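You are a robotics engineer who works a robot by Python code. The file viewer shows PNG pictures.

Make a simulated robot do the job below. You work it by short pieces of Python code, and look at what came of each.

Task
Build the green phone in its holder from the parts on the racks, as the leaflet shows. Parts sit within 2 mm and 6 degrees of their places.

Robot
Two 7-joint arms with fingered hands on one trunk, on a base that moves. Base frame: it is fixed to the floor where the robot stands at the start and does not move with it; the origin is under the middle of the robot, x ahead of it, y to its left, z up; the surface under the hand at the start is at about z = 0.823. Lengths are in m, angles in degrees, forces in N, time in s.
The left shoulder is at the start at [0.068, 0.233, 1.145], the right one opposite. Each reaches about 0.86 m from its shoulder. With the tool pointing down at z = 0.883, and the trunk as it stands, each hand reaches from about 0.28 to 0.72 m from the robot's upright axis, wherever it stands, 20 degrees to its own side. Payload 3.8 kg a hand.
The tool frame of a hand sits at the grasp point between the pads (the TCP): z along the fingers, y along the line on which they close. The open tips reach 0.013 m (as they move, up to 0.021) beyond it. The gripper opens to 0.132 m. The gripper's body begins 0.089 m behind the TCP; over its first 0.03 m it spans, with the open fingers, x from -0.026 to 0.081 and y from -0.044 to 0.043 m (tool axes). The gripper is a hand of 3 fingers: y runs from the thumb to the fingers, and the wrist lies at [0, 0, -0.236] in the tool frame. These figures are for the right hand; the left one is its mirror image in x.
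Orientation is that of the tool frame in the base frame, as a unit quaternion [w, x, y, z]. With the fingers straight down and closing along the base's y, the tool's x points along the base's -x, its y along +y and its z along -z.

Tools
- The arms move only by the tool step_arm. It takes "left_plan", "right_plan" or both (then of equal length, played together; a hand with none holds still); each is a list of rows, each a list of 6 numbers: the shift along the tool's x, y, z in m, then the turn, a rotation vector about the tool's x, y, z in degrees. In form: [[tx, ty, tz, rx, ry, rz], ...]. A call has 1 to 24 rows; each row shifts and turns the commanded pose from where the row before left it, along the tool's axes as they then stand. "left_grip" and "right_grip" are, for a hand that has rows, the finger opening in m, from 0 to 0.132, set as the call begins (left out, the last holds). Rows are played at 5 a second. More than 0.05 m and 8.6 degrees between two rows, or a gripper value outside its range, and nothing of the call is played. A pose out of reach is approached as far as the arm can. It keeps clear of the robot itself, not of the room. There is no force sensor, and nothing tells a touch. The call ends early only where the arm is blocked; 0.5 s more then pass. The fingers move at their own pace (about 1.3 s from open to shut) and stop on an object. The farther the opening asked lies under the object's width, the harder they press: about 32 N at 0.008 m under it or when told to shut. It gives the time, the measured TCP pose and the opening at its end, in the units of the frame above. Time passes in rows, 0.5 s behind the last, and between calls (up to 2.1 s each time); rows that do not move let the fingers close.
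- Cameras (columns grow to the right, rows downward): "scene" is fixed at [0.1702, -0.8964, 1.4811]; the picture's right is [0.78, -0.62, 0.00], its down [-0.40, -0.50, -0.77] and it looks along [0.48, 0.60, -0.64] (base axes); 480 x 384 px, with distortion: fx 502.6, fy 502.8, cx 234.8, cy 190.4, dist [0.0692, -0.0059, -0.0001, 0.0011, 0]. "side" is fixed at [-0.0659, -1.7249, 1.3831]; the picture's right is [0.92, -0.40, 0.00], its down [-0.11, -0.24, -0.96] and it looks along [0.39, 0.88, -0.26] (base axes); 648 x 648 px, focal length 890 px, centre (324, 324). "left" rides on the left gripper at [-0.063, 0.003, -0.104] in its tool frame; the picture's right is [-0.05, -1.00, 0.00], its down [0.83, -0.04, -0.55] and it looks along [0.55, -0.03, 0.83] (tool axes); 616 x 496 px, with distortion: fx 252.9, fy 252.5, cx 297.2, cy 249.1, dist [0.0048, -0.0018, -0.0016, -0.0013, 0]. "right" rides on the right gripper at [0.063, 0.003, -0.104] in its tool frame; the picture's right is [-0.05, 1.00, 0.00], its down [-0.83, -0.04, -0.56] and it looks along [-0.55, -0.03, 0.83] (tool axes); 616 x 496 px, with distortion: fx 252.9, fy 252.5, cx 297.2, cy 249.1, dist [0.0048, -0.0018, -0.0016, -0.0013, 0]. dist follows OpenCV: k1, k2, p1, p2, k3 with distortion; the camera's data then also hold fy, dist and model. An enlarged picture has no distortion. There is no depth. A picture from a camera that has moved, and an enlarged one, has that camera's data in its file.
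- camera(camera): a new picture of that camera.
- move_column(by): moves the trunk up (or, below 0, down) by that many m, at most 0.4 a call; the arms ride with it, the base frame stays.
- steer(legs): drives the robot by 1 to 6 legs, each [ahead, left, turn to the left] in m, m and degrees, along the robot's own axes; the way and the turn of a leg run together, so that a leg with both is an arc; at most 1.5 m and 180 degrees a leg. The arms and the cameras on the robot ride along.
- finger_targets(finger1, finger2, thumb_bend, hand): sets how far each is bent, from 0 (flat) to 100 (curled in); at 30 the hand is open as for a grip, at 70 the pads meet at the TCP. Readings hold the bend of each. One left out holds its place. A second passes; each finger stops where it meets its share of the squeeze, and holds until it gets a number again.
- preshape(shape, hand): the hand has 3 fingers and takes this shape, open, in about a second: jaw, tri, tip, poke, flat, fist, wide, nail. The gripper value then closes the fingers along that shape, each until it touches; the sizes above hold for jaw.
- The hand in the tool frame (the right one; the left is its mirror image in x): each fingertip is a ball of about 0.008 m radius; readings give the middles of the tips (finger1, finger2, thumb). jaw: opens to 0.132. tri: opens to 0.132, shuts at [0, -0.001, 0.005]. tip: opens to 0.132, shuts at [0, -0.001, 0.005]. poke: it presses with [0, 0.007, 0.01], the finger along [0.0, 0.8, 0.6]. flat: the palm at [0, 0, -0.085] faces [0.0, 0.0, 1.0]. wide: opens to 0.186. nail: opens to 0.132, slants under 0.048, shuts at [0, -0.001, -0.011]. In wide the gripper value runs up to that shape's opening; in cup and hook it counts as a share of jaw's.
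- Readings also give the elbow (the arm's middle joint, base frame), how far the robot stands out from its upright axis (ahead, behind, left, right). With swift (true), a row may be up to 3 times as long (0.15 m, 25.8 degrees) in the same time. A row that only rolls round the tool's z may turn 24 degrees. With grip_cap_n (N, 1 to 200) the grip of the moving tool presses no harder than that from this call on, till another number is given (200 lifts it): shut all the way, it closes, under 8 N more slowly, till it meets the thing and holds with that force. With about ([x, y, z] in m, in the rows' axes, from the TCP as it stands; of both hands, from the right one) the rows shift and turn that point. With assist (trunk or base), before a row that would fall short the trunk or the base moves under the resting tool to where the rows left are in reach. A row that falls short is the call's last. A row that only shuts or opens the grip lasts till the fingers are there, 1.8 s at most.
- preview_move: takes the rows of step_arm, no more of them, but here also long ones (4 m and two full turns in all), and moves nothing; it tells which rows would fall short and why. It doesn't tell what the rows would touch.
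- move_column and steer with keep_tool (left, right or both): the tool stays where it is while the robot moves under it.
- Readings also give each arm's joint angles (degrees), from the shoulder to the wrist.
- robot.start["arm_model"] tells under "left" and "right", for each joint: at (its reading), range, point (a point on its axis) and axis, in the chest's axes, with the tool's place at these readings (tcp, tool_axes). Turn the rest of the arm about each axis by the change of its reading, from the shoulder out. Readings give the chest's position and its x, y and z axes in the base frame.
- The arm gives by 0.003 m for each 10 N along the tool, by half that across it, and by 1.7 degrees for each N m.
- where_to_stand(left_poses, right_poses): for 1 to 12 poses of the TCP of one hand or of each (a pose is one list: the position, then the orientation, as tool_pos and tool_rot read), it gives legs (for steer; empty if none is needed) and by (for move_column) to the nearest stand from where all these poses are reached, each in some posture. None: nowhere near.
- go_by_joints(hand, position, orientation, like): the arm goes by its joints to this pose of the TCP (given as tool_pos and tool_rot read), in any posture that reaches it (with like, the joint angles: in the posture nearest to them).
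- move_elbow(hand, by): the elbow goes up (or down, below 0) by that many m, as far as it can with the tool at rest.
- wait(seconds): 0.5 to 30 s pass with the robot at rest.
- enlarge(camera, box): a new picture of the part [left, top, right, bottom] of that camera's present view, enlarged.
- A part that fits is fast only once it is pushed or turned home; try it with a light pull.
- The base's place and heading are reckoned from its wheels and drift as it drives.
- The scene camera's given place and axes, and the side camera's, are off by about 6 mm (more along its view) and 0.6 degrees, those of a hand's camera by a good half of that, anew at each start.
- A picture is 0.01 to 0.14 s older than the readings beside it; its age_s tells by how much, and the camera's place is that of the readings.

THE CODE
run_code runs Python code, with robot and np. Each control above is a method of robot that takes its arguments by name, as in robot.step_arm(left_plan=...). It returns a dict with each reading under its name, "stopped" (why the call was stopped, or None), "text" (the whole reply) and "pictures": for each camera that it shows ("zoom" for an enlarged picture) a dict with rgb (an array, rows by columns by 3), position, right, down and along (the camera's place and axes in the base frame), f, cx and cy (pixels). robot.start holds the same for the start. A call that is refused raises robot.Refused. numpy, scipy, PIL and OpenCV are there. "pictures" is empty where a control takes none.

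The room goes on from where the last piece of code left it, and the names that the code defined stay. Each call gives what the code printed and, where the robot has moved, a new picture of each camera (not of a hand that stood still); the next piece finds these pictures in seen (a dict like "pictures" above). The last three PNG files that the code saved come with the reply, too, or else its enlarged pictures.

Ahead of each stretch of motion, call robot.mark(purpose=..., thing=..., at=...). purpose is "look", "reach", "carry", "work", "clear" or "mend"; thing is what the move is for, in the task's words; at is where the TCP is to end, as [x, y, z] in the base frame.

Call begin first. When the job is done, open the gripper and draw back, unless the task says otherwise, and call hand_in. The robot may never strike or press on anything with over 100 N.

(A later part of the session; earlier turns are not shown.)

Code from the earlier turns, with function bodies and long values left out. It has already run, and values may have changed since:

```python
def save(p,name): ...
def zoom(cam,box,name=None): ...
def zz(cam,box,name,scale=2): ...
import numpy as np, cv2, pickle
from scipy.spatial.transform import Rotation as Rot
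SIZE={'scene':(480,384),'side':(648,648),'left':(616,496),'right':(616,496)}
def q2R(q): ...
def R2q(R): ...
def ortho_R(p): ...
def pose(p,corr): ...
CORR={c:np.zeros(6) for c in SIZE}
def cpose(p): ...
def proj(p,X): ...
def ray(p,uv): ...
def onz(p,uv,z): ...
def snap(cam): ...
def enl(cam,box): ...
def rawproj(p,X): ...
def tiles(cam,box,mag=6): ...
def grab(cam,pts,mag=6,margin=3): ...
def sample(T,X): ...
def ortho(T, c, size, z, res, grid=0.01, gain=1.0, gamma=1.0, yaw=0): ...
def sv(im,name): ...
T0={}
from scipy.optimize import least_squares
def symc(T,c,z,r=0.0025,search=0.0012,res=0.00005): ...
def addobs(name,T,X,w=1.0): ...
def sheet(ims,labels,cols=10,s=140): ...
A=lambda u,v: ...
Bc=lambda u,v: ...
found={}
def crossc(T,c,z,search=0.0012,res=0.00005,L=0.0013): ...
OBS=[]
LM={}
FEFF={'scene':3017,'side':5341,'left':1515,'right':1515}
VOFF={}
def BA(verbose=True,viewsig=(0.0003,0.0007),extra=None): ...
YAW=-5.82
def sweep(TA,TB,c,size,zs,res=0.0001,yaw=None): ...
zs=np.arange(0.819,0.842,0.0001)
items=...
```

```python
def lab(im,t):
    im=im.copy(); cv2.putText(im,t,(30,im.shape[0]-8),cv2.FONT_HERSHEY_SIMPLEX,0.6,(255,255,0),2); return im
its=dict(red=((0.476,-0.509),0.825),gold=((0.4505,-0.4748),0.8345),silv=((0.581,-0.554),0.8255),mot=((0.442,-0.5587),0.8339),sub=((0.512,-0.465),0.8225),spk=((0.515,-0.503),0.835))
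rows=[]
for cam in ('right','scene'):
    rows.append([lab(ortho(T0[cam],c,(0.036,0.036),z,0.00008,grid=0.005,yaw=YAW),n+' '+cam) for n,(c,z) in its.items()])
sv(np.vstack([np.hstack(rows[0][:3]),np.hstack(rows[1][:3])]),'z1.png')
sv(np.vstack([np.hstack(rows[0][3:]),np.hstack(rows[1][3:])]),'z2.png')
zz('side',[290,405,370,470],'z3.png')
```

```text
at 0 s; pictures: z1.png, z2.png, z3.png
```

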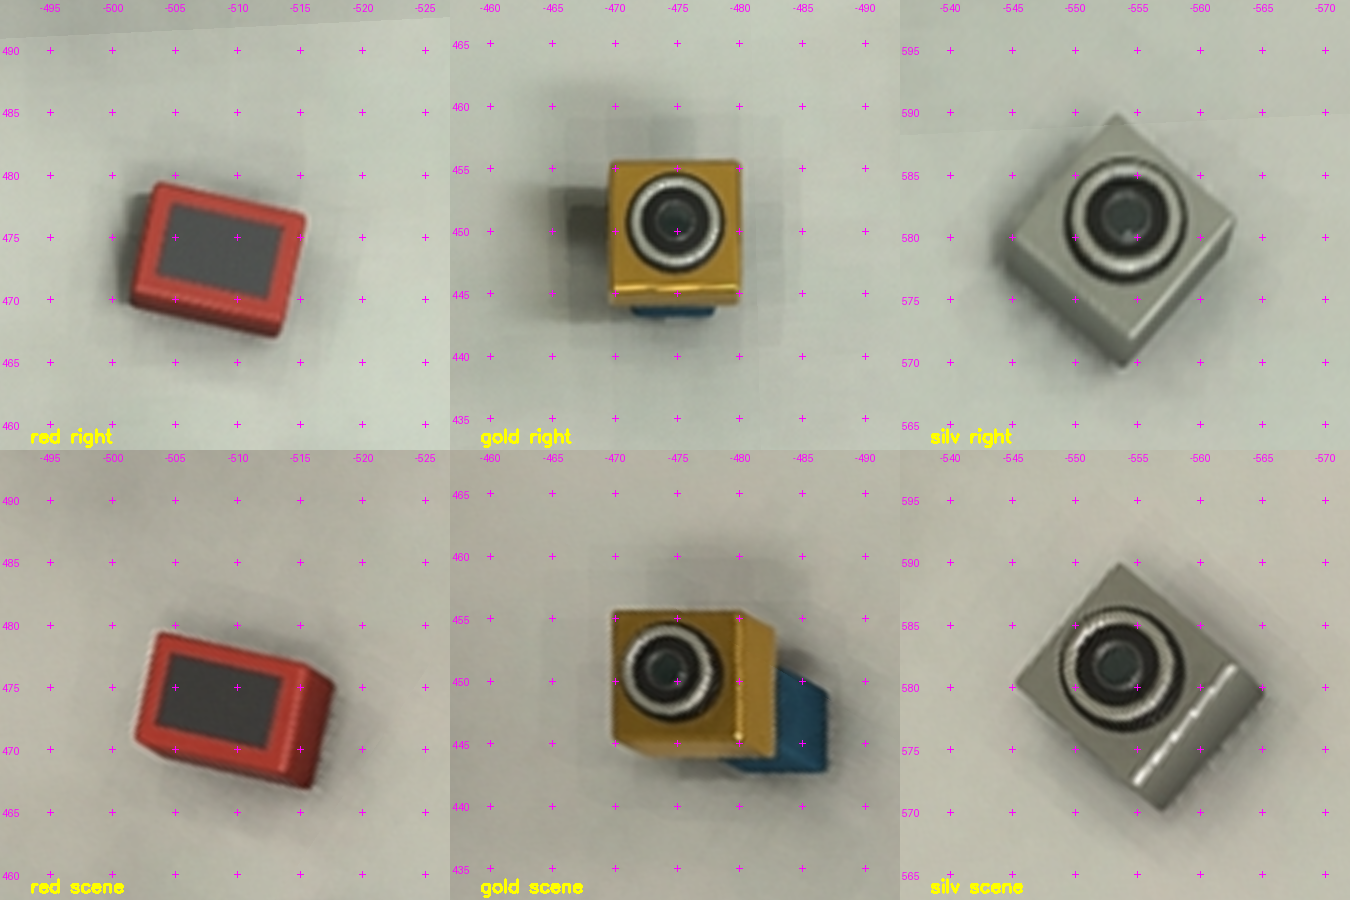

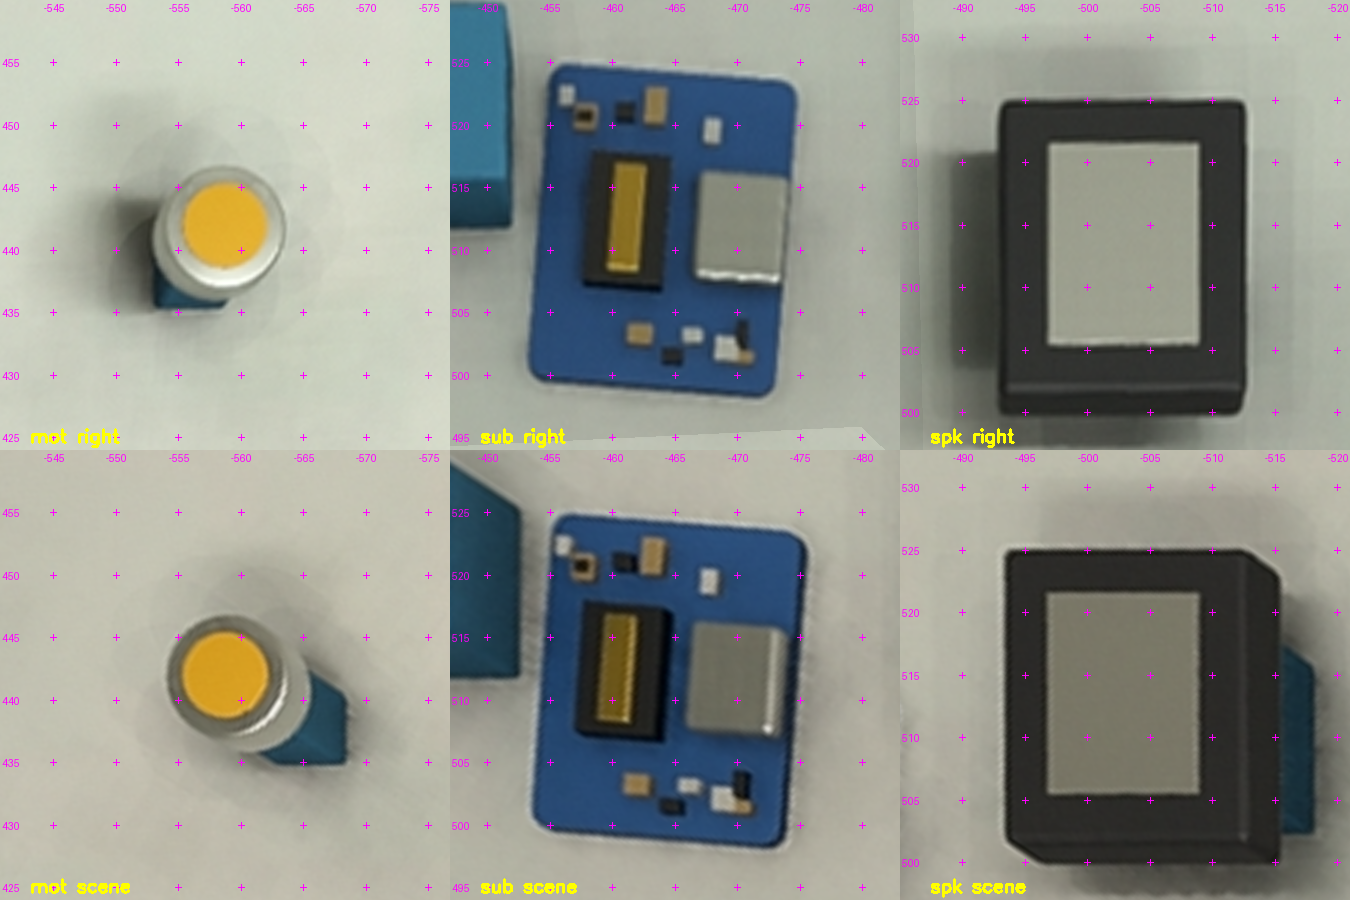

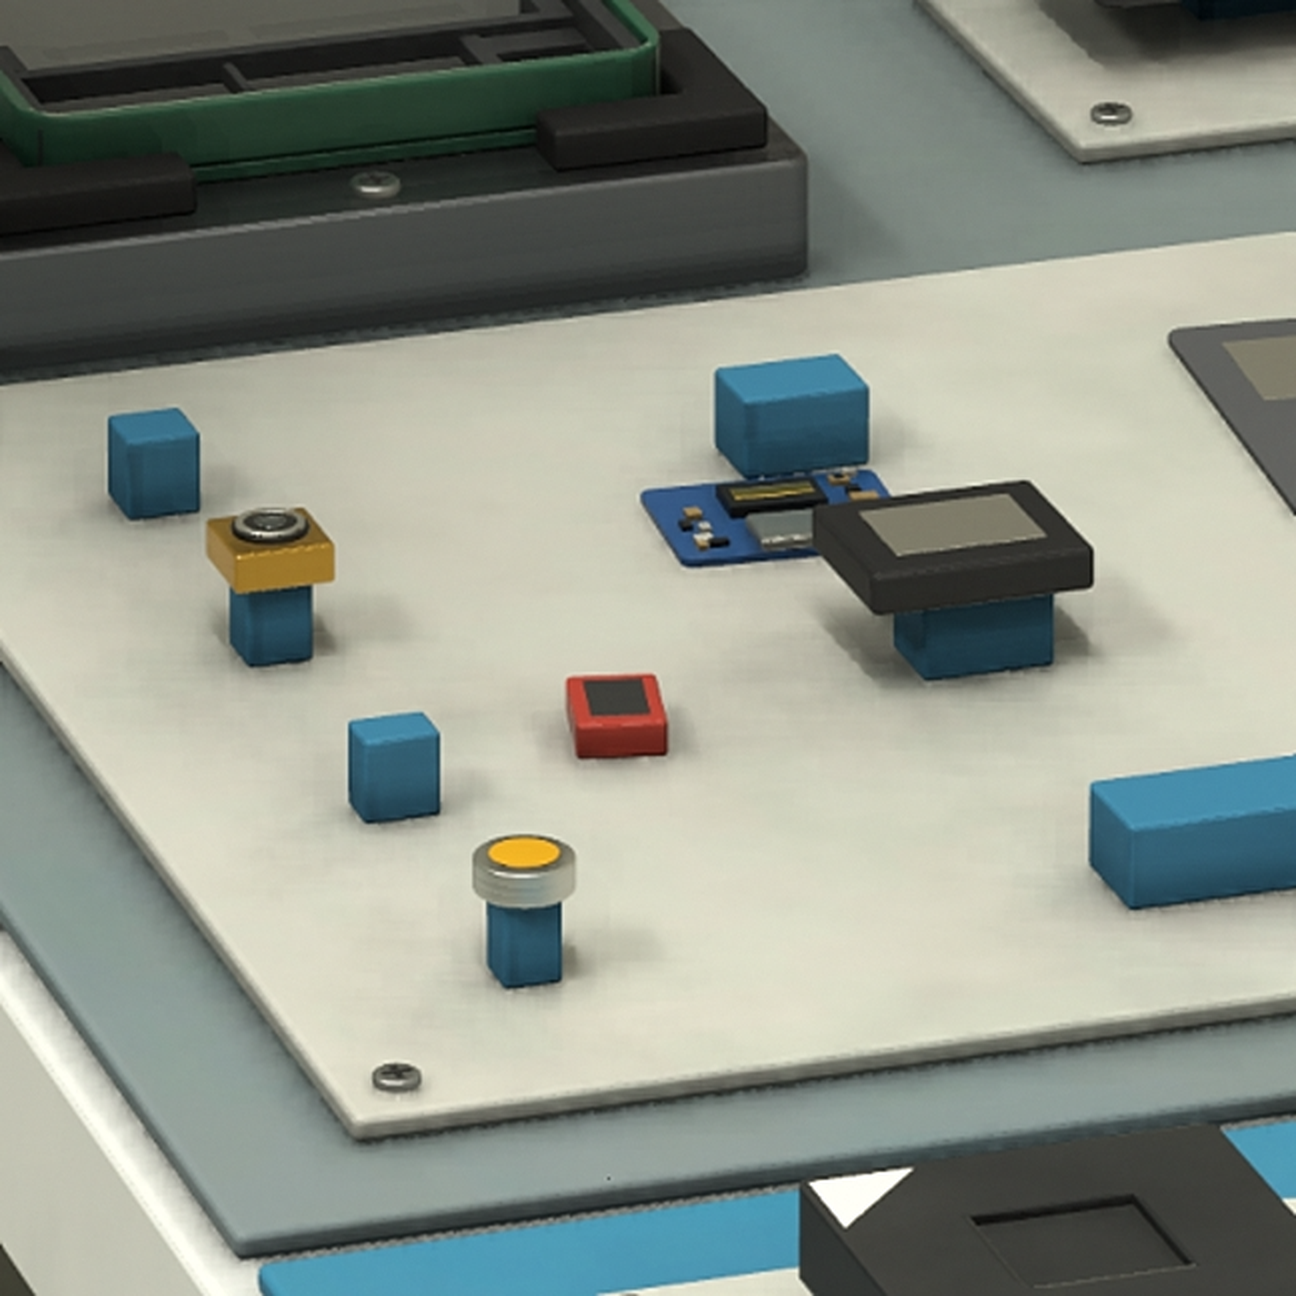

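```python
zz('side',[232,205,312,295],'z1.png')
zz('scene',[165,180,215,235],'z2.png')
zz('right',[90,205,190,305],'z3.png')
```

```text
at 0 s; pictures: z1.png, z2.png, z3.png
```

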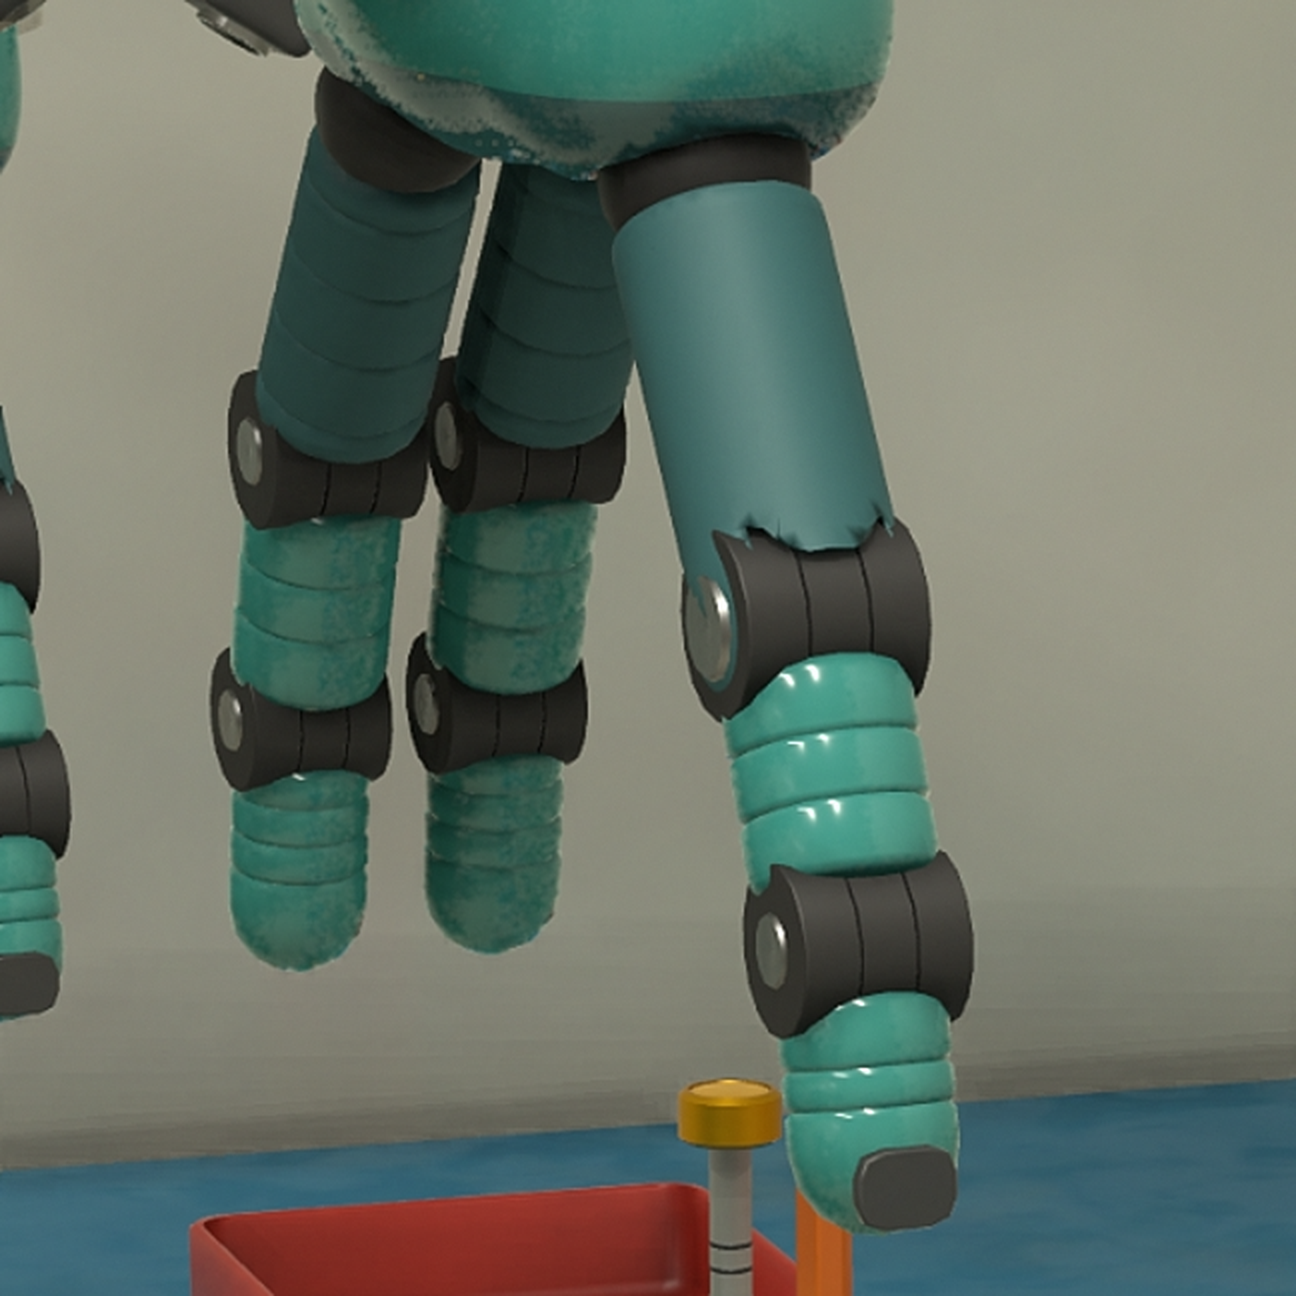

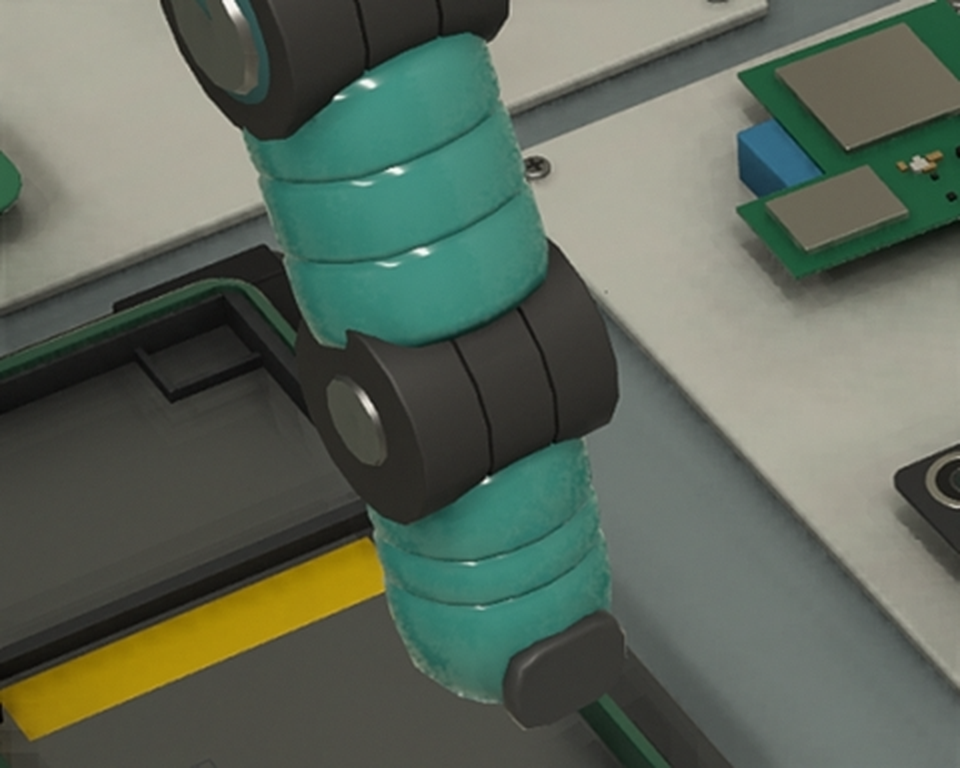

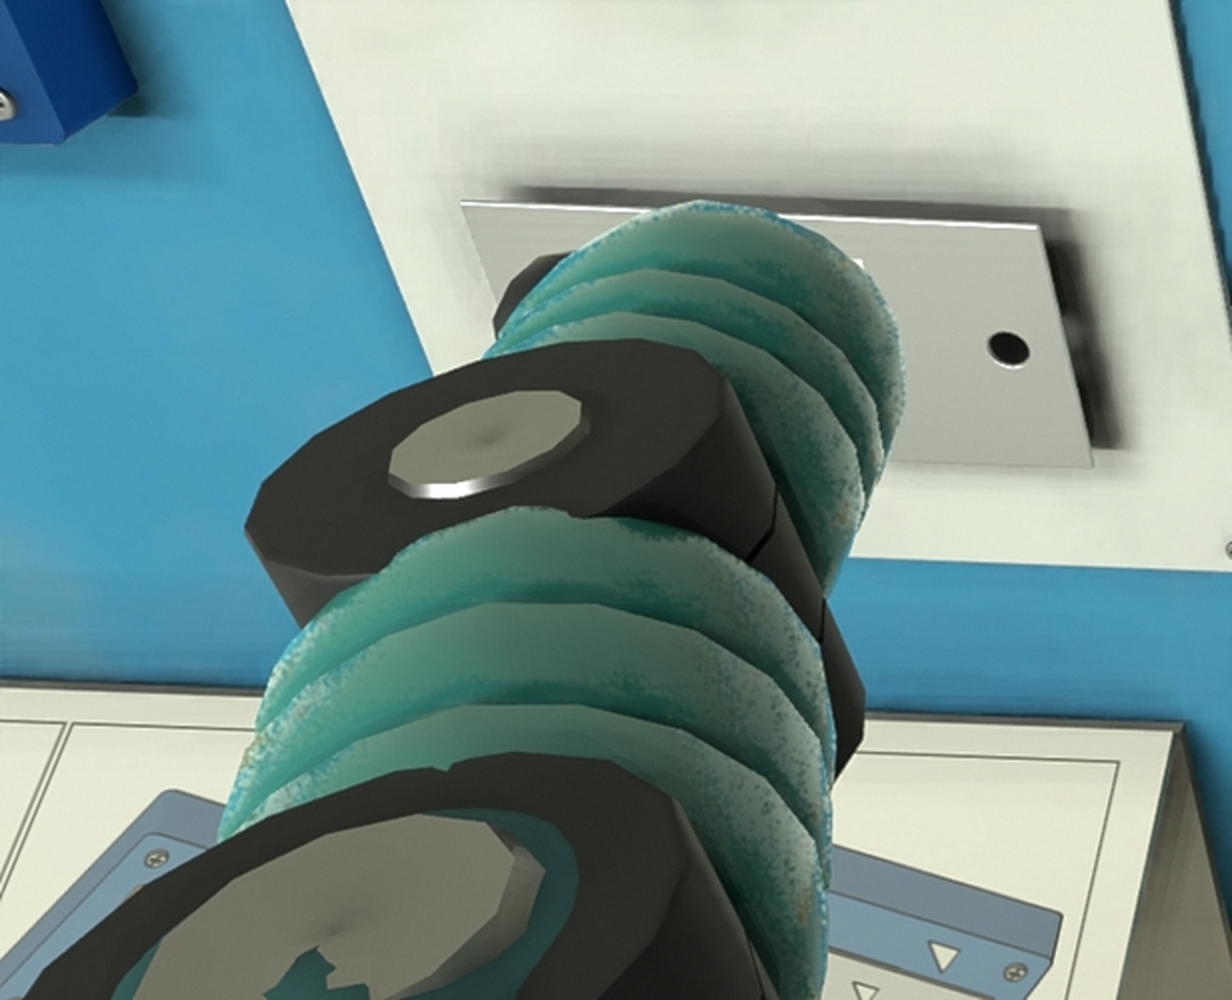

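```python
a=[lab(ortho(T0[cam],(0.655,-0.245),(0.08,0.07),0.8313,0.0001,grid=0.01,yaw=YAW),'board '+cam) for cam in('scene','right')]
sv(np.hstack(a),'z1.png')
a=[lab(ortho(T0[cam],(0.636,-0.335),(0.08,0.07),0.8311,0.0001,grid=0.01,yaw=YAW),'shield '+cam) for cam in('scene','right')]
sv(np.hstack(a),'z2.png')
a=[lab(ortho(T0['right'],(0.613,-0.475),(0.025,0.13),0.8308,0.0001,grid=0.01,yaw=YAW),'flex'),lab(ortho(T0['scene'],(0.613,-0.475),(0.025,0.13),0.8308,0.0001,grid=0.01,yaw=YAW),'flex'),lab(ortho(T0['right'],(0.5765,-0.469),(0.04,0.13),0.8223,0.0001,grid=0.01,yaw=YAW),'plate')]
sv(np.vstack(a),'z3.png')
```

```text
at 0 s; pictures: z1.png, z2.png, z3.png
```

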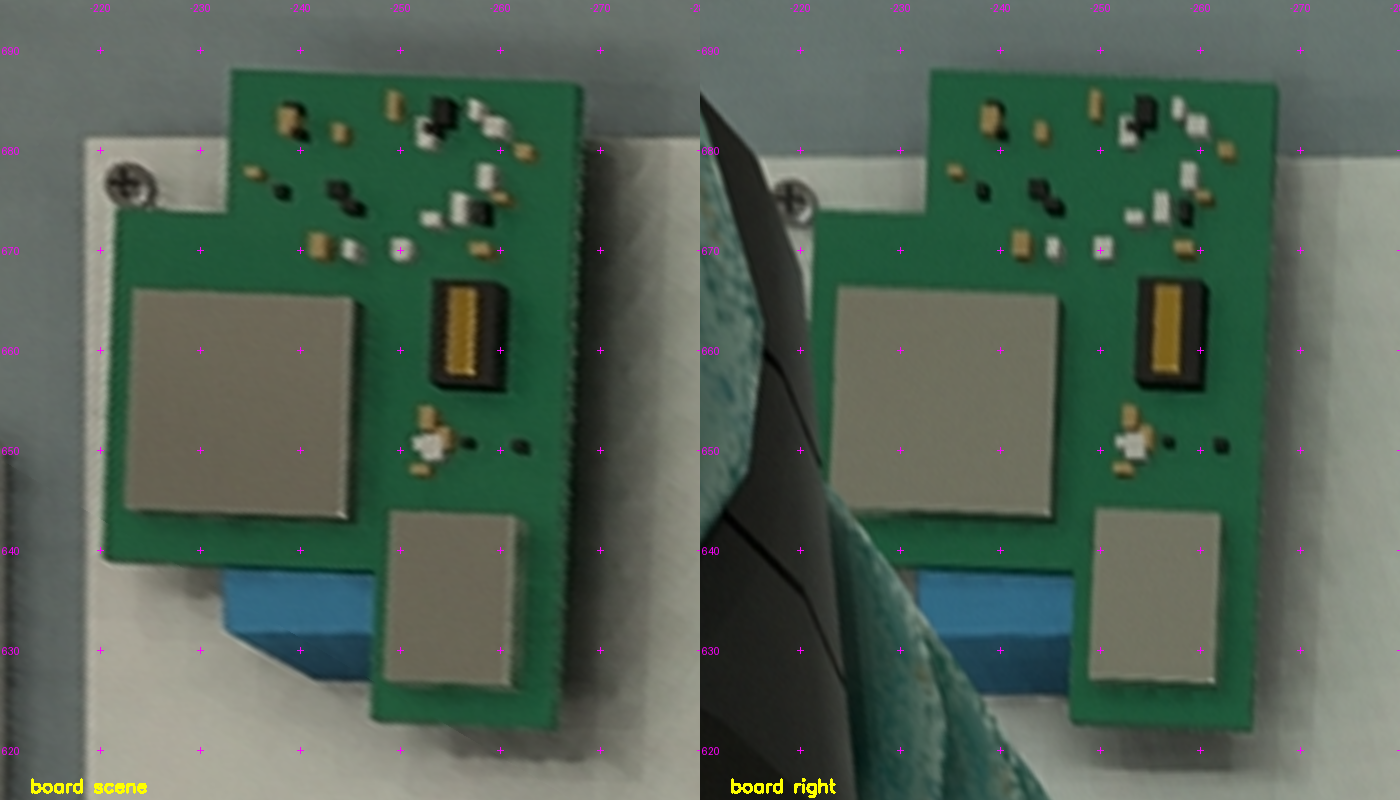

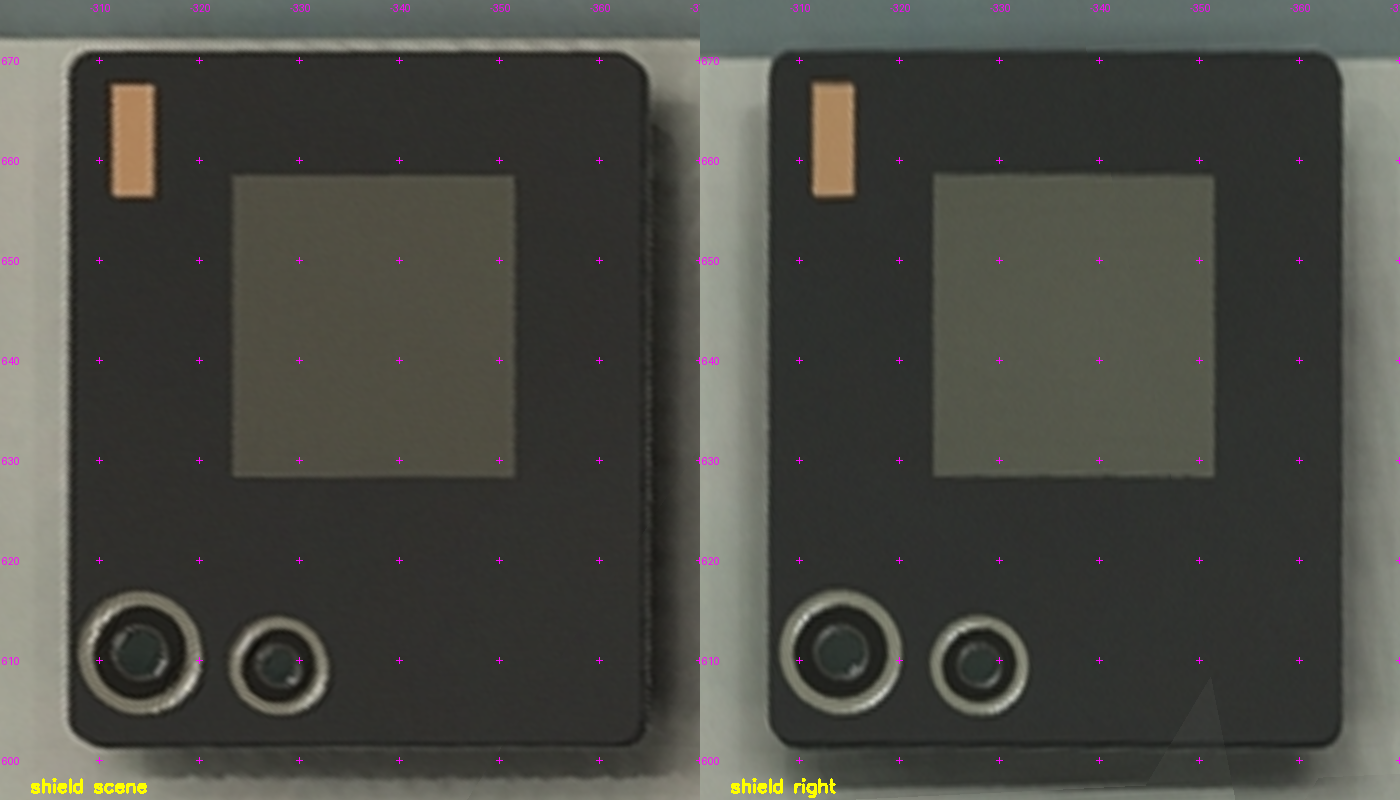

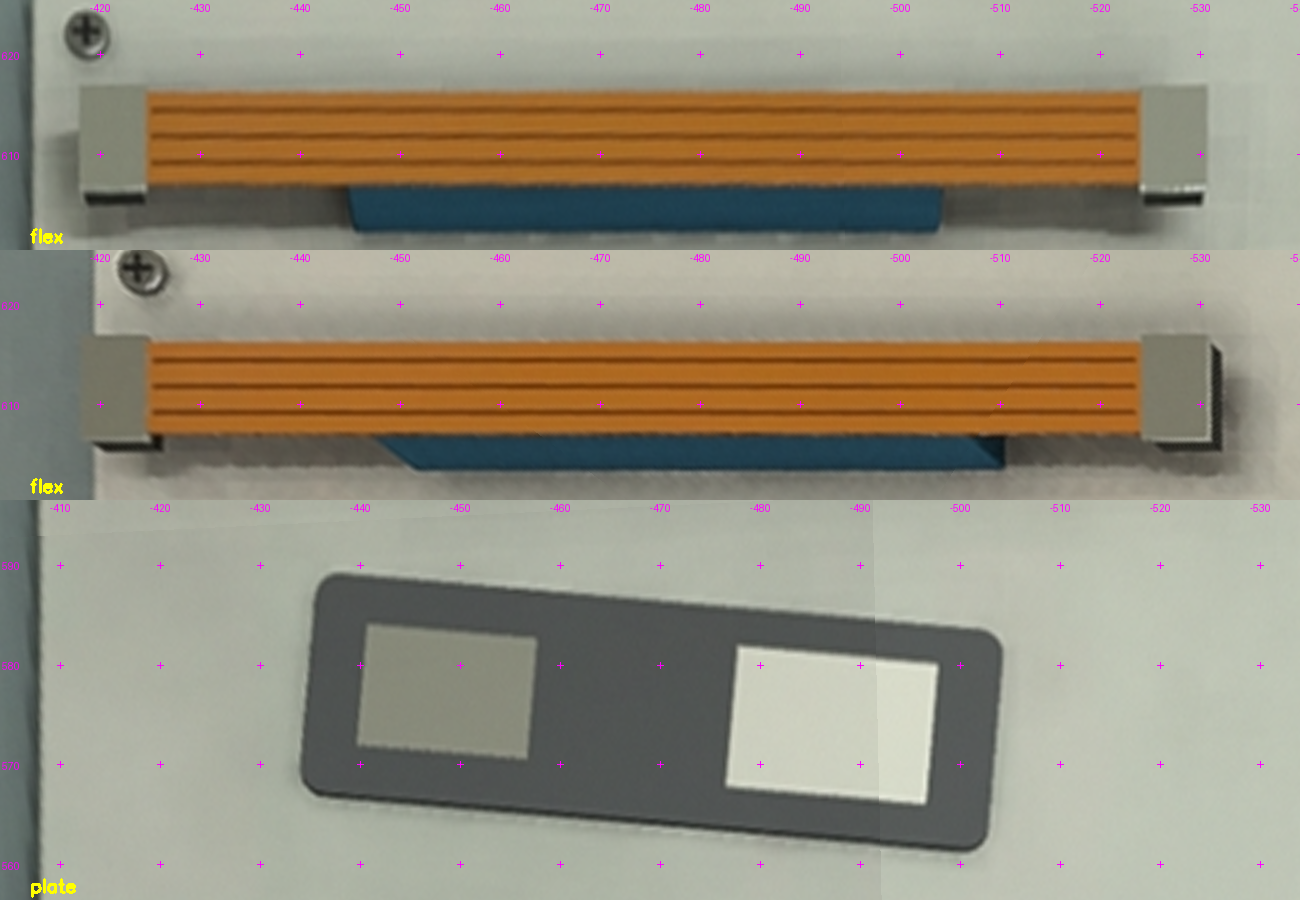

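```python
def lookat(T,X,half=0.016,n=320,up=(0,0,1)):
    R,t=cpose(T[0]); d=X-t; D=np.linalg.norm(d); d=d/D
    r=np.cross(d,up); 
    if np.linalg.norm(r)<0.3: r=np.cross(d,(1,0,0))
    r/=np.linalg.norm(r); dn=np.cross(d,r)
    s=(np.arange(n)+.5-n/2)*2*half/n
    P=X+s[None,:,None]*r+s[:,None,None]*dn
    return sample(T,P),(X,r,dn,half,n)
def tipsW(st,h):
    return np.array(st[h+'_tool_pos'])+np.array(st[h+'_fingertips'])@q2R(st[h+'_tool_rot']).T
st=robot.start
ims=[];labs=[];TT={}
for h in('right','left'):
    W=tipsW(st,h)
    for cam in('scene','side',h):
        for i in range(3):
            T=grab(cam,W[i]+np.array([[a,b,c] for a in(-.012,.012) for b in(-.012,.012) for c in(-.012,.012)])); TT[h,cam,i]=T
            im,fr=lookat(T,W[i]); im=im.copy(); cv2.circle(im,(160,160),80,(255,0,255),1); ims.append(im); labs.append(f'{h} {cam} {i}')
sv(sheet(ims,labs,cols=6,s=240),'z1.png')
```

```text
at 0 s; pictures: z1.png
```

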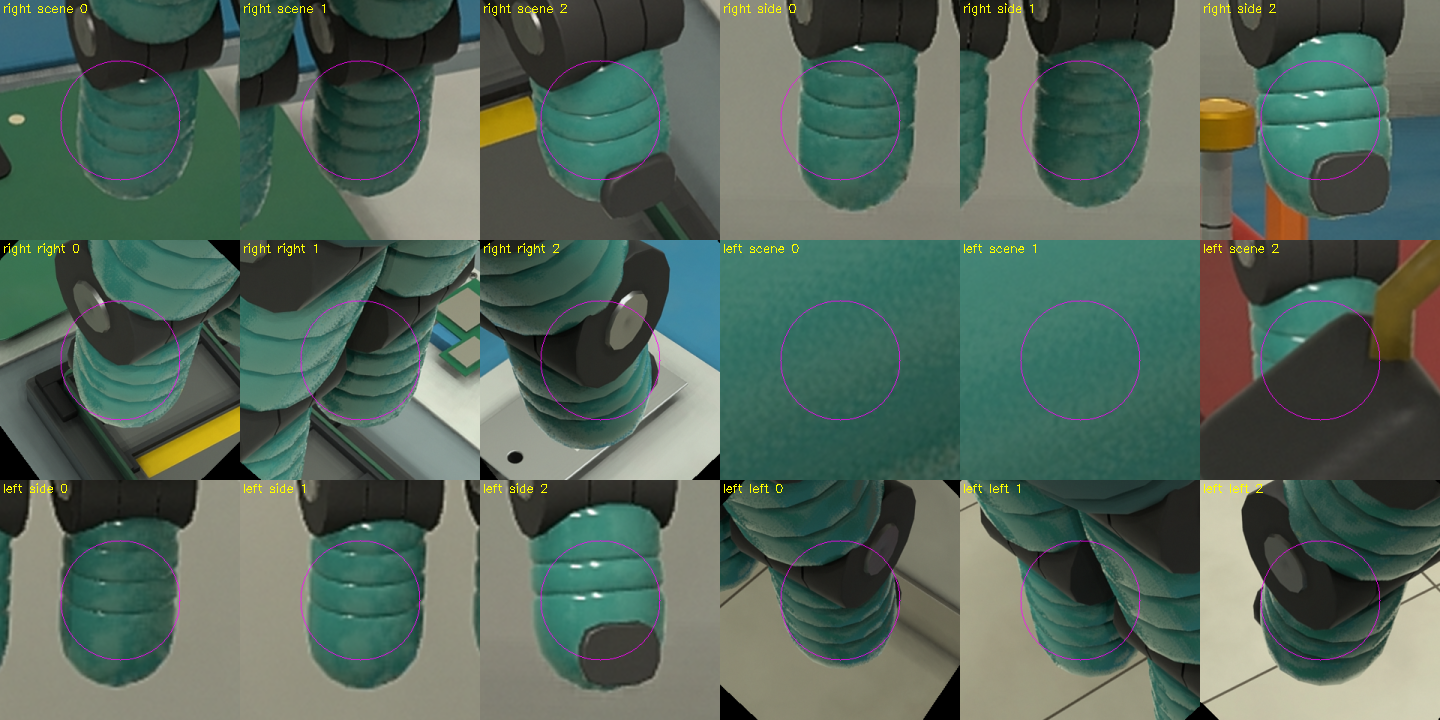

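```python
from scipy.ndimage import map_coordinates
def fitball(T,X,c0,r0,a0,a1,fixr=False,half=0.016,n=320):
    im,fr=lookat(T,X,half,n); g=cv2.GaussianBlur(im.astype(np.float32),(0,0),1.0)
    c=np.array(c0,float); r=r0
    for it,win in enumerate((9,5,4)):
        pts=[]
        for a in np.radians(np.arange(a0,a1+1,3)):
            rr=np.arange(r-win,r+win,0.25); d=np.array([np.cos(a),np.sin(a)])
            P=c+rr[:,None]*d
            v=np.stack([map_coordinates(g[...,k],[P[:,1]-.5,P[:,0]-.5],order=1) for k in range(3)],1)
            ch=(v[:,1]-v[:,0])/(v.sum(1)+30)
            e=-np.gradient(ch)
            pts.append(P[e.argmax()])
        pts=np.array(pts)
        if fixr: s=least_squares(lambda x:np.linalg.norm(pts-x,axis=1)-r0,c,loss='soft_l1'); c=s.x
        else: s=least_squares(lambda x:np.linalg.norm(pts-x[:2],axis=1)-x[2],[*c,r],loss='soft_l1'); c=s.x[:2]; r=s.x[2]
    X0,rv,dn,half,n=fr; k=2*half/n
    Xc=X0+(c[0]-n/2)*k*rv+(c[1]-n/2)*k*dn
    im=im.copy(); cv2.circle(im,(int(c[0]),int(c[1])),int(r),(255,0,255),1)
    for p in pts: cv2.circle(im,(int(p[0]),int(p[1])),1,(255,255,0),-1)
    return Xc,r*k,im
spec={('right','side',0):((182,203),76,-5,185),('right','side',1):((176,201),76,-5,185),('right','side',2):((168,205),86,95,190),
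('left','side',0):((157,198),76,-5,185),('left','side',1):((166,201),76,-5,185),('left','side',2):((157,195),86,95,190),
('right','scene',1):((174,187),76,10,170),('right','scene',2):((168,185),86,100,180),
('right','right',0):((173,174),76,20,180),('right','right',1):((171,173),76,20,140),('right','right',2):((146,190),86,15,150),
('left','left',0):((158,172),76,20,160),('left','left',1):((168,184),76,65,170),('left','left',2):((161,186),86,20,150)}
ims=[];labs=[];BALL={}
for k,(c0,r0,a0,a1) in spec.items():
    X,r,im=fitball(TT[k],tipsW(st,k[0])[k[2]],c0,r0,a0,a1); BALL[k]=X; ims.append(im); labs.append('%s %s %d r=%.2f'%(*k,r*1000))
sv(sheet(ims,labs,cols=5,s=280),'z1.png')
```

```text
at 0 s; pictures: z1.png
```

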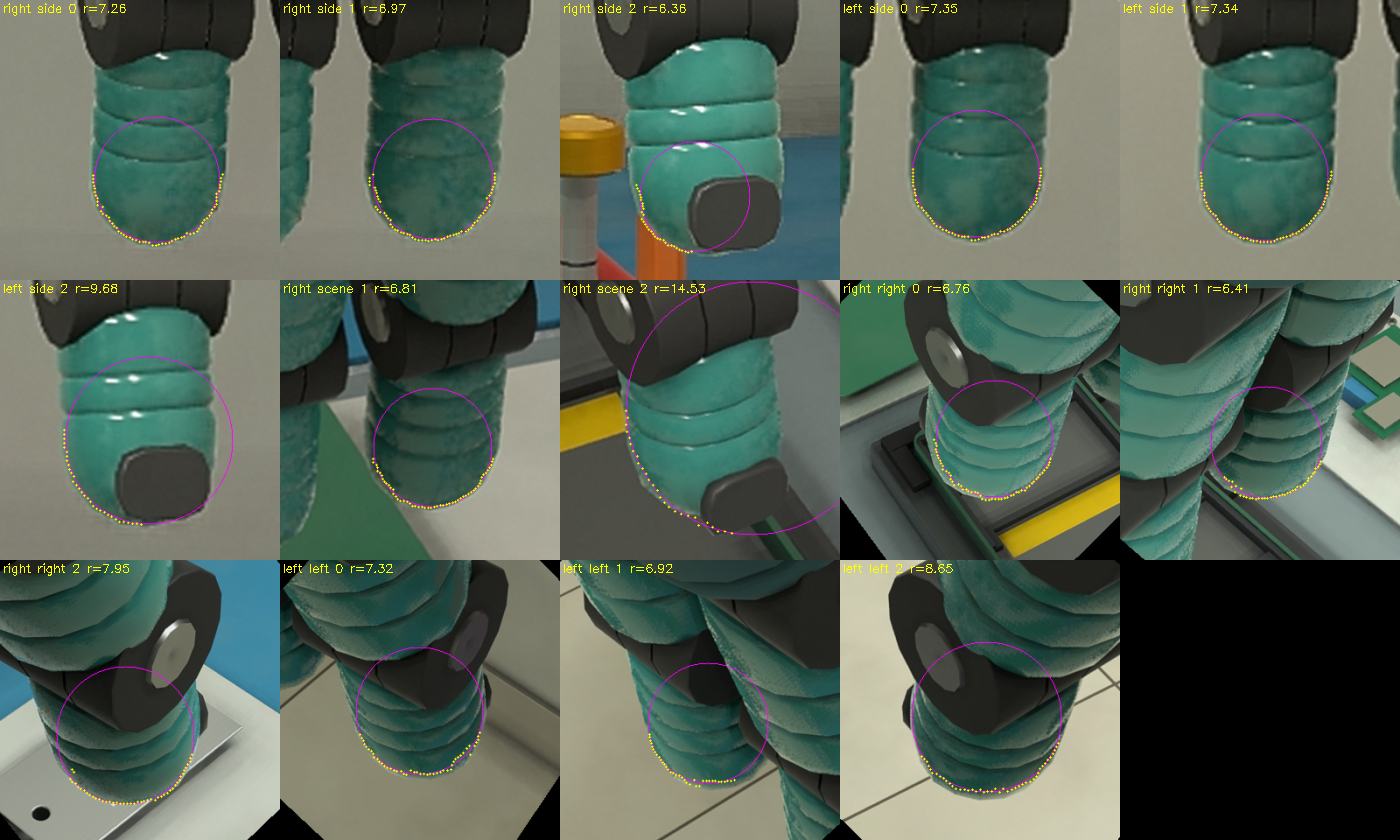

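```python
KNOWN={}
nom={'right':np.array([[.012,.074,.005],[-.012,.074,.005],[0,-.0748,.0041]]),'left':np.array([[-.012,.074,.005],[.012,.074,.005],[0,-.0748,.0041]])}
for k,(c0,r0,a0,a1) in spec.items():
    r0=75 if k[2]<2 else 84
    X,r,im=fitball(TT[k],tipsW(st,k[0])[k[2]],c0,r0,a0,a1,fixr=True)
    n=f'tip{k[0]}{k[2]}'; D=np.linalg.norm(X-cpose(TT[k][0])[1])
    addobs(n,TT[k],X,w=0.6/(0.0004/D*FEFF[k[1]]))
    KNOWN[n]=np.array(st[k[0]+'_tool_pos'])+q2R(st[k[0]+'_tool_rot'])@nom[k[0]][k[2]]; LM[n]=KNOWN[n]
def extra(L,C,zs): return np.concatenate([(L[n]-X)/0.0004 for n,X in KNOWN.items() if n in L])
old={n:v.copy() for n,v in LM.items()}
zs=BA(extra=extra)
for n,v in LM.items(): print(n,np.round(v*1000,1),np.round((v-old[n])*1000,1))
```

```text
scene [ 0.5 -4.2  4. ] [0.84 0.14 0.59] sd [0.8 0.8 1.4] [0.05 0.06 0.06] rms px 0.12
side [ -2.5  -4.6 -11.5] [-0.03 -0.02  0.15] sd [1.5 0.8 3.1] [0.03 0.05 0.05] rms px 0.12
left [ 2.4  2.8 -5.1] [-0.23 -0.11 -0.04] sd [0.4 0.5 0.5] [0.13 0.07 0.06] rms px 0.12
right [ 1.1 -0.9 -3.3] [-0.02 -0.29  0.15] sd [0.4 0.4 0.4] [0.07 0.06 0.05] rms px 0.19
screw z 0.8268 +- 0.0005
big []
B2 [ 593.9 -372.   826.8] [-1.4 -1.3  4.3]
B3 [ 667.8 -379.7  826.8] [-1.3 -1.4  4.3]
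C1 [491.2 -21.7 837.1] [-0.8 -1.4  4.3]
C2 [489.1 -35.4 837.1] [-0.8 -1.3  4.3]
C3 [506.8 -23.7 835.9] [-0.8 -1.4  4.3]
H1 [ 498.6 -386.3  838. ] [-1.4 -1.1  4.3]
L1 [480.9  -4.5 826.8] [-0.8 -1.4  4.3]
L2 [ 463.4 -171.8  826.8] [-1.1 -1.1  4.3]
P1 [ 611.6 -313.1  835.5] [-1.2 -1.3  4.3]
P2 [ 608.8 -326.7  835.6] [-1.2 -1.3  4.3]
S1 [ 437.6 -400.   826.8] [-1.5 -1.   4.3]
S2 [ 419.1 -577.7  826.8] [-1.8 -1.   4.3]
S3 [ 633.3 -420.4  826.8] [-1.4 -1.4  4.3]
S4 [ 614.8 -598.2  826.8] [-1.7 -1.4  4.3]
gold [ 448.9 -475.8  839.7] [-1.6 -1.   4.3]
mot [ 440.2 -559.7  838.2] [-1.8 -1.   4.3]
silv [ 579.4 -555.3  830.8] [-1.7 -1.3  4.4]
tipright0 [ 383.7 -389.3 1099.7] [ 0.6 -0.2  0. ]
tipright1 [ 406.9 -389.  1099.5] [-0.2  0.1 -0.2]
tipright2 [ 395.  -537.9 1100.3] [-0.1 -0.  -0.3]
tipleft0 [ 451.8   50.9 1031.6] [-0.3  0.   0.1]
tipleft1 [ 428.4   50.8 1031.5] [0.3 0.  0. ]
tipleft2 [ 440.1  -98.  1032.4] [-0.3  0.   0.2]
at 0 s; pictures: none, as the robot has not moved
```

```python
def Rz(a): return Rot.from_euler('z',a,degrees=True).as_matrix()
O_old=np.array([0.509,-0.299,0.8346])
LMB={n:(v-O_old)@Rz(-5.82) for n,v in old.items() if not n.startswith('tip')}
FR={}
def fitB():
    ns=[n for n in LMB if n in LM and n[0] in 'SBLH' ]
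    P=np.array([LMB[n] for n in ns]); Q=np.array([LM[n] for n in ns])
    s=least_squares(lambda x:((P@Rz(x[3]).T+x[:3])-Q).ravel()*1000,[*O_old,-5.82]); FR['O']=s.x[:3]; FR['yaw']=s.x[3]
    print('B frame',np.round(FR['O']*1000,2),round(FR['yaw'],3),'rms',np.sqrt((s.fun**2).mean()).round(3))
fitB()
def W(a,b=None,z=None):
    v=np.array(a,float) if b is None else np.array([a,b,z],float)
    return FR['O']+(v/1000.)@Rz(FR['yaw']).T
def Bm(X): return (np.asarray(X)-FR['O'])@Rz(FR['yaw'])*1000
def oldB(x,y,z): return (np.array([x,y,z])-O_old)@Rz(-5.82)*1000
for n in LMB: print(n,np.round(LMB[n]*1000,2))
RD=np.array([[-1,0,0],[0,1,0],[0,0,-1.]])
def Rt(yawB): return Rz(FR['yaw']+yawB)@RD
PP=dict(board=(oldB(.655,-.245,.8313),-2.4),shield=(oldB(.636,-.335,.831),0),flex=(oldB(.613,-.475,.831),90),flex2=(oldB(.613,-.475,.831),-90),silv=(oldB(.581,-.554,.825),45),silv2=(oldB(.581,-.554,.825),-45),mot=(oldB(.442,-.5587,.833),0),plate=(oldB(.5765,-.469,.822),-95),cover=(oldB(.515,-.095,.831),90),batt=(oldB(.63,-.085,.833),90),batt2=(oldB(.63,-.085,.833),-90),top=(np.array([0,60,0]),90),top2=(np.array([0,60,0]),-90))
st=robot.start
def relrow(p0,R0,p1,R1): return list((p1-p0)@R0)+list(Rot.from_matrix(R0.T@R1).as_rotvec(degrees=True))
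for n,(p,y) in PP.items():
    r=robot.preview_move(right_plan=[relrow(np.array(st['right_tool_pos']),q2R(st['right_tool_rot']),W(p),Rt(y))])
    print(n,np.round(p,1),r['text'][:600])
r=robot.where_to_stand(right_poses=[list(W(p))+R2q(Rt(y)) for n,(p,y) in list(PP.items())[:12]]); print(r['text'])
```

```text
B frame [ 507.73 -300.2   838.91] -5.918 rms 0.06
B2 [ 93.13 -62.57 -12.14]
B3 [167.31 -62.57 -12.14]
C1 [-45.18 275.5   -1.8 ]
C2 [-45.85 261.64  -1.8 ]
C3 [-29.47 275.1   -2.98]
H1 [ -0.18 -86.63  -0.85]
L1 [-57.22 291.62 -12.14]
L2 [-57.33 123.16 -12.15]
P1 [104.6   -2.18  -3.36]
P2 [103.23 -16.05  -3.31]
S1 [ -59.37 -106.54  -12.14]
S2 [ -59.42 -285.22  -12.14]
S3 [ 137.25 -106.68  -12.14]
S4 [ 137.23 -285.33  -12.14]
gold [ -40.39 -180.85    0.84]
mot [ -40.28 -265.13   -0.73]
silv [  97.63 -246.38   -8.17]
board [139.8  68.5  -3.3] right hand would fall short: row 1 (row 1: joint 1, 2 at its end (1 is at the shoulder); short by 0.163 m and 3.0 degrees; another posture of the arm reaches the last pose; with assist the robot looks for a place from which the rows are in reach)
right fingertips at the last pose, as now bent (base frame): [[0.653, -0.171, 0.831], [0.677, -0.175, 0.831], [0.643, -0.32, 0.832]]
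shield [130.  -22.9  -3.6] right hand would fall short: row 1 (row 1: joint 1, 2 at its end (1 is at the shoulder); short by 0.109 m and 1.0 degrees; another posture of the arm reaches the last pose; with assist the robot looks for a place from which the rows are in reach)
right fingertips at the last pose, as now bent (base frame): [[0.631, -0.261, 0.83], [0.655, -0.264, 0.83], [0.627, -0.411, 0.831]]
flex [ 121.3 -164.5   -3.6] right hand would fall short: row 1 (row 1: joint 1, 2 at its end (1 is at the shoulder); short by 0.073 m and 18.0 degrees; another posture of the arm reaches the last pose; with assist the robot looks for a place from which the rows are in reach)
right fingertips at the last pose, as now bent (base frame): [[0.537, -0.48, 0.83], [0.539, -0.456, 0.83], [0.686, -0.484, 0.831]]
flex2 [ 121.3 -164.5   -3.6] right hand would fall short: row 1 (row 1: joint 1, 2 at its end (1 is at the shoulder); short by 0.073 m and 20.0 degrees; another posture of the arm reaches the last pose; with assist the robot looks for a place from which the rows are in reach)
right fingertips at the last pose, as now bent (base frame): [[0.686, -0.472, 0.83], [0.684, -0.496, 0.83], [0.537, -0.468, 0.831]]
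silv [  97.5 -246.4   -9.6] right hand would fall short: row 1 (row 1: joint 1, 2 at its end (1 is at the shoulder); short by 0.063 m and 7.0 degrees; another posture of the arm reaches the last pose; with assist the robot looks for a place from which the rows are in reach)
right fingertips at the last pose, as now bent (base frame): [[0.523, -0.505, 0.824], [0.542, -0.49, 0.824], [0.627, -0.613, 0.825]]
silv2 [  97.5 -246.4   -9.6] right hand would fall short: row 1 (row 1: joint 1, 2 at its end (1 is at the shoulder); short by 0.063 m and 9.0 degrees; another posture of the arm reaches the last pose; with assist the robot looks for a place from which the rows are in reach)
right fingertips at the last pose, as now bent (base frame): [[0.629, -0.499, 0.824], [0.644, -0.518, 0.824], [0.521, -0.602, 0.825]]
mot [ -40.3 -265.2   -1.6] every row is in reach
right fingertips at the last pose, as now bent (base frame): [[0.436, -0.485, 0.832], [0.46, -0.487, 0.832], [0.433, -0.634, 0.833]]
plate [  84.4 -162.3  -12.6] right hand would fall short: row 1 (row 1: joint 2, 7 at its end (1 is at the shoulder); short by 0.051 m and 15.0 degrees; another posture of the arm reaches the last pose; with assist the robot looks for a place from which the rows are in reach)
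right fingertips at the last pose, as now bent (base frame): [[0.65, -0.472, 0.821], [0.645, -0.496, 0.821], [0.501, -0.456, 0.822]]
cover [-14.7 203.6  -3.6] right hand would fall short: row 1 (row 1: joint 2 at its end (1 is at the shoulder); short by 0.152 m and 27.0 degrees; another posture of the arm reaches the last pose; with assist the robot looks for a place from which the rows are in reach)
right fingertips at the last pose, as now bent (base frame): [[0.44, -0.1, 0.83], [0.442, -0.076, 0.83], [0.589, -0.104, 0.831]]
batt [ 98.7 225.2  -1.6] right hand would fall short: row 1 (row 1: joint 2 at its end (1 is at the shoulder); short by 0.238 m and 39.0 degrees; another posture of the arm reaches the last pose; with assist the robot looks for a place from which the rows are in reach)
right fingertips at the last pose, as now bent (base frame): [[0.555, -0.09, 0.832], [0.557, -0.066, 0.832], [0.704, -0.094, 0.833]]
batt2 [ 98.7 225.2  -1.6] right hand would fall short: row 1 (row 1: joint 2, 7 at its end (1 is at the shoulder); short by 0.257 m and 48.0 degrees; another posture of the arm reaches the last pose; with assist the robot looks for a place from which the rows are in reach)
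right fingertips at the last pose, as now bent (base frame): [[0.704, -0.082, 0.832], [0.702, -0.106, 0.832], [0.555, -0.078, 0.833]]
top [ 0 60  0] right hand would fall short: row 1 (row 1: joint 1, 2 at its end (1 is at the shoulder); short by 0.038 m and 8.0 degrees; another posture of the arm reaches the last pose; with assist the robot looks for a place from which the rows are in reach)
right fingertips at the last pose, as now bent (base frame): [[0.439, -0.244, 0.834], [0.442, -0.221, 0.834], [0.589, -0.248, 0.835]]
top2 [ 0 60  0] right hand would fall short: row 1 (row 1: joint 2, 7 at its end (1 is at the shoulder); short by 0.144 m and 38.0 degrees; another posture of the arm reaches the last pose; with assist the robot looks for a place from which the rows are in reach)
right fingertips at the last pose, as now bent (base frame): [[0.589, -0.236, 0.834], [0.587, -0.26, 0.834], [0.44, -0.232, 0.835]]
legs: [[0.225, 0.075, 0.0]]
by: 0.0
at 0 s; pictures: scene, side
```

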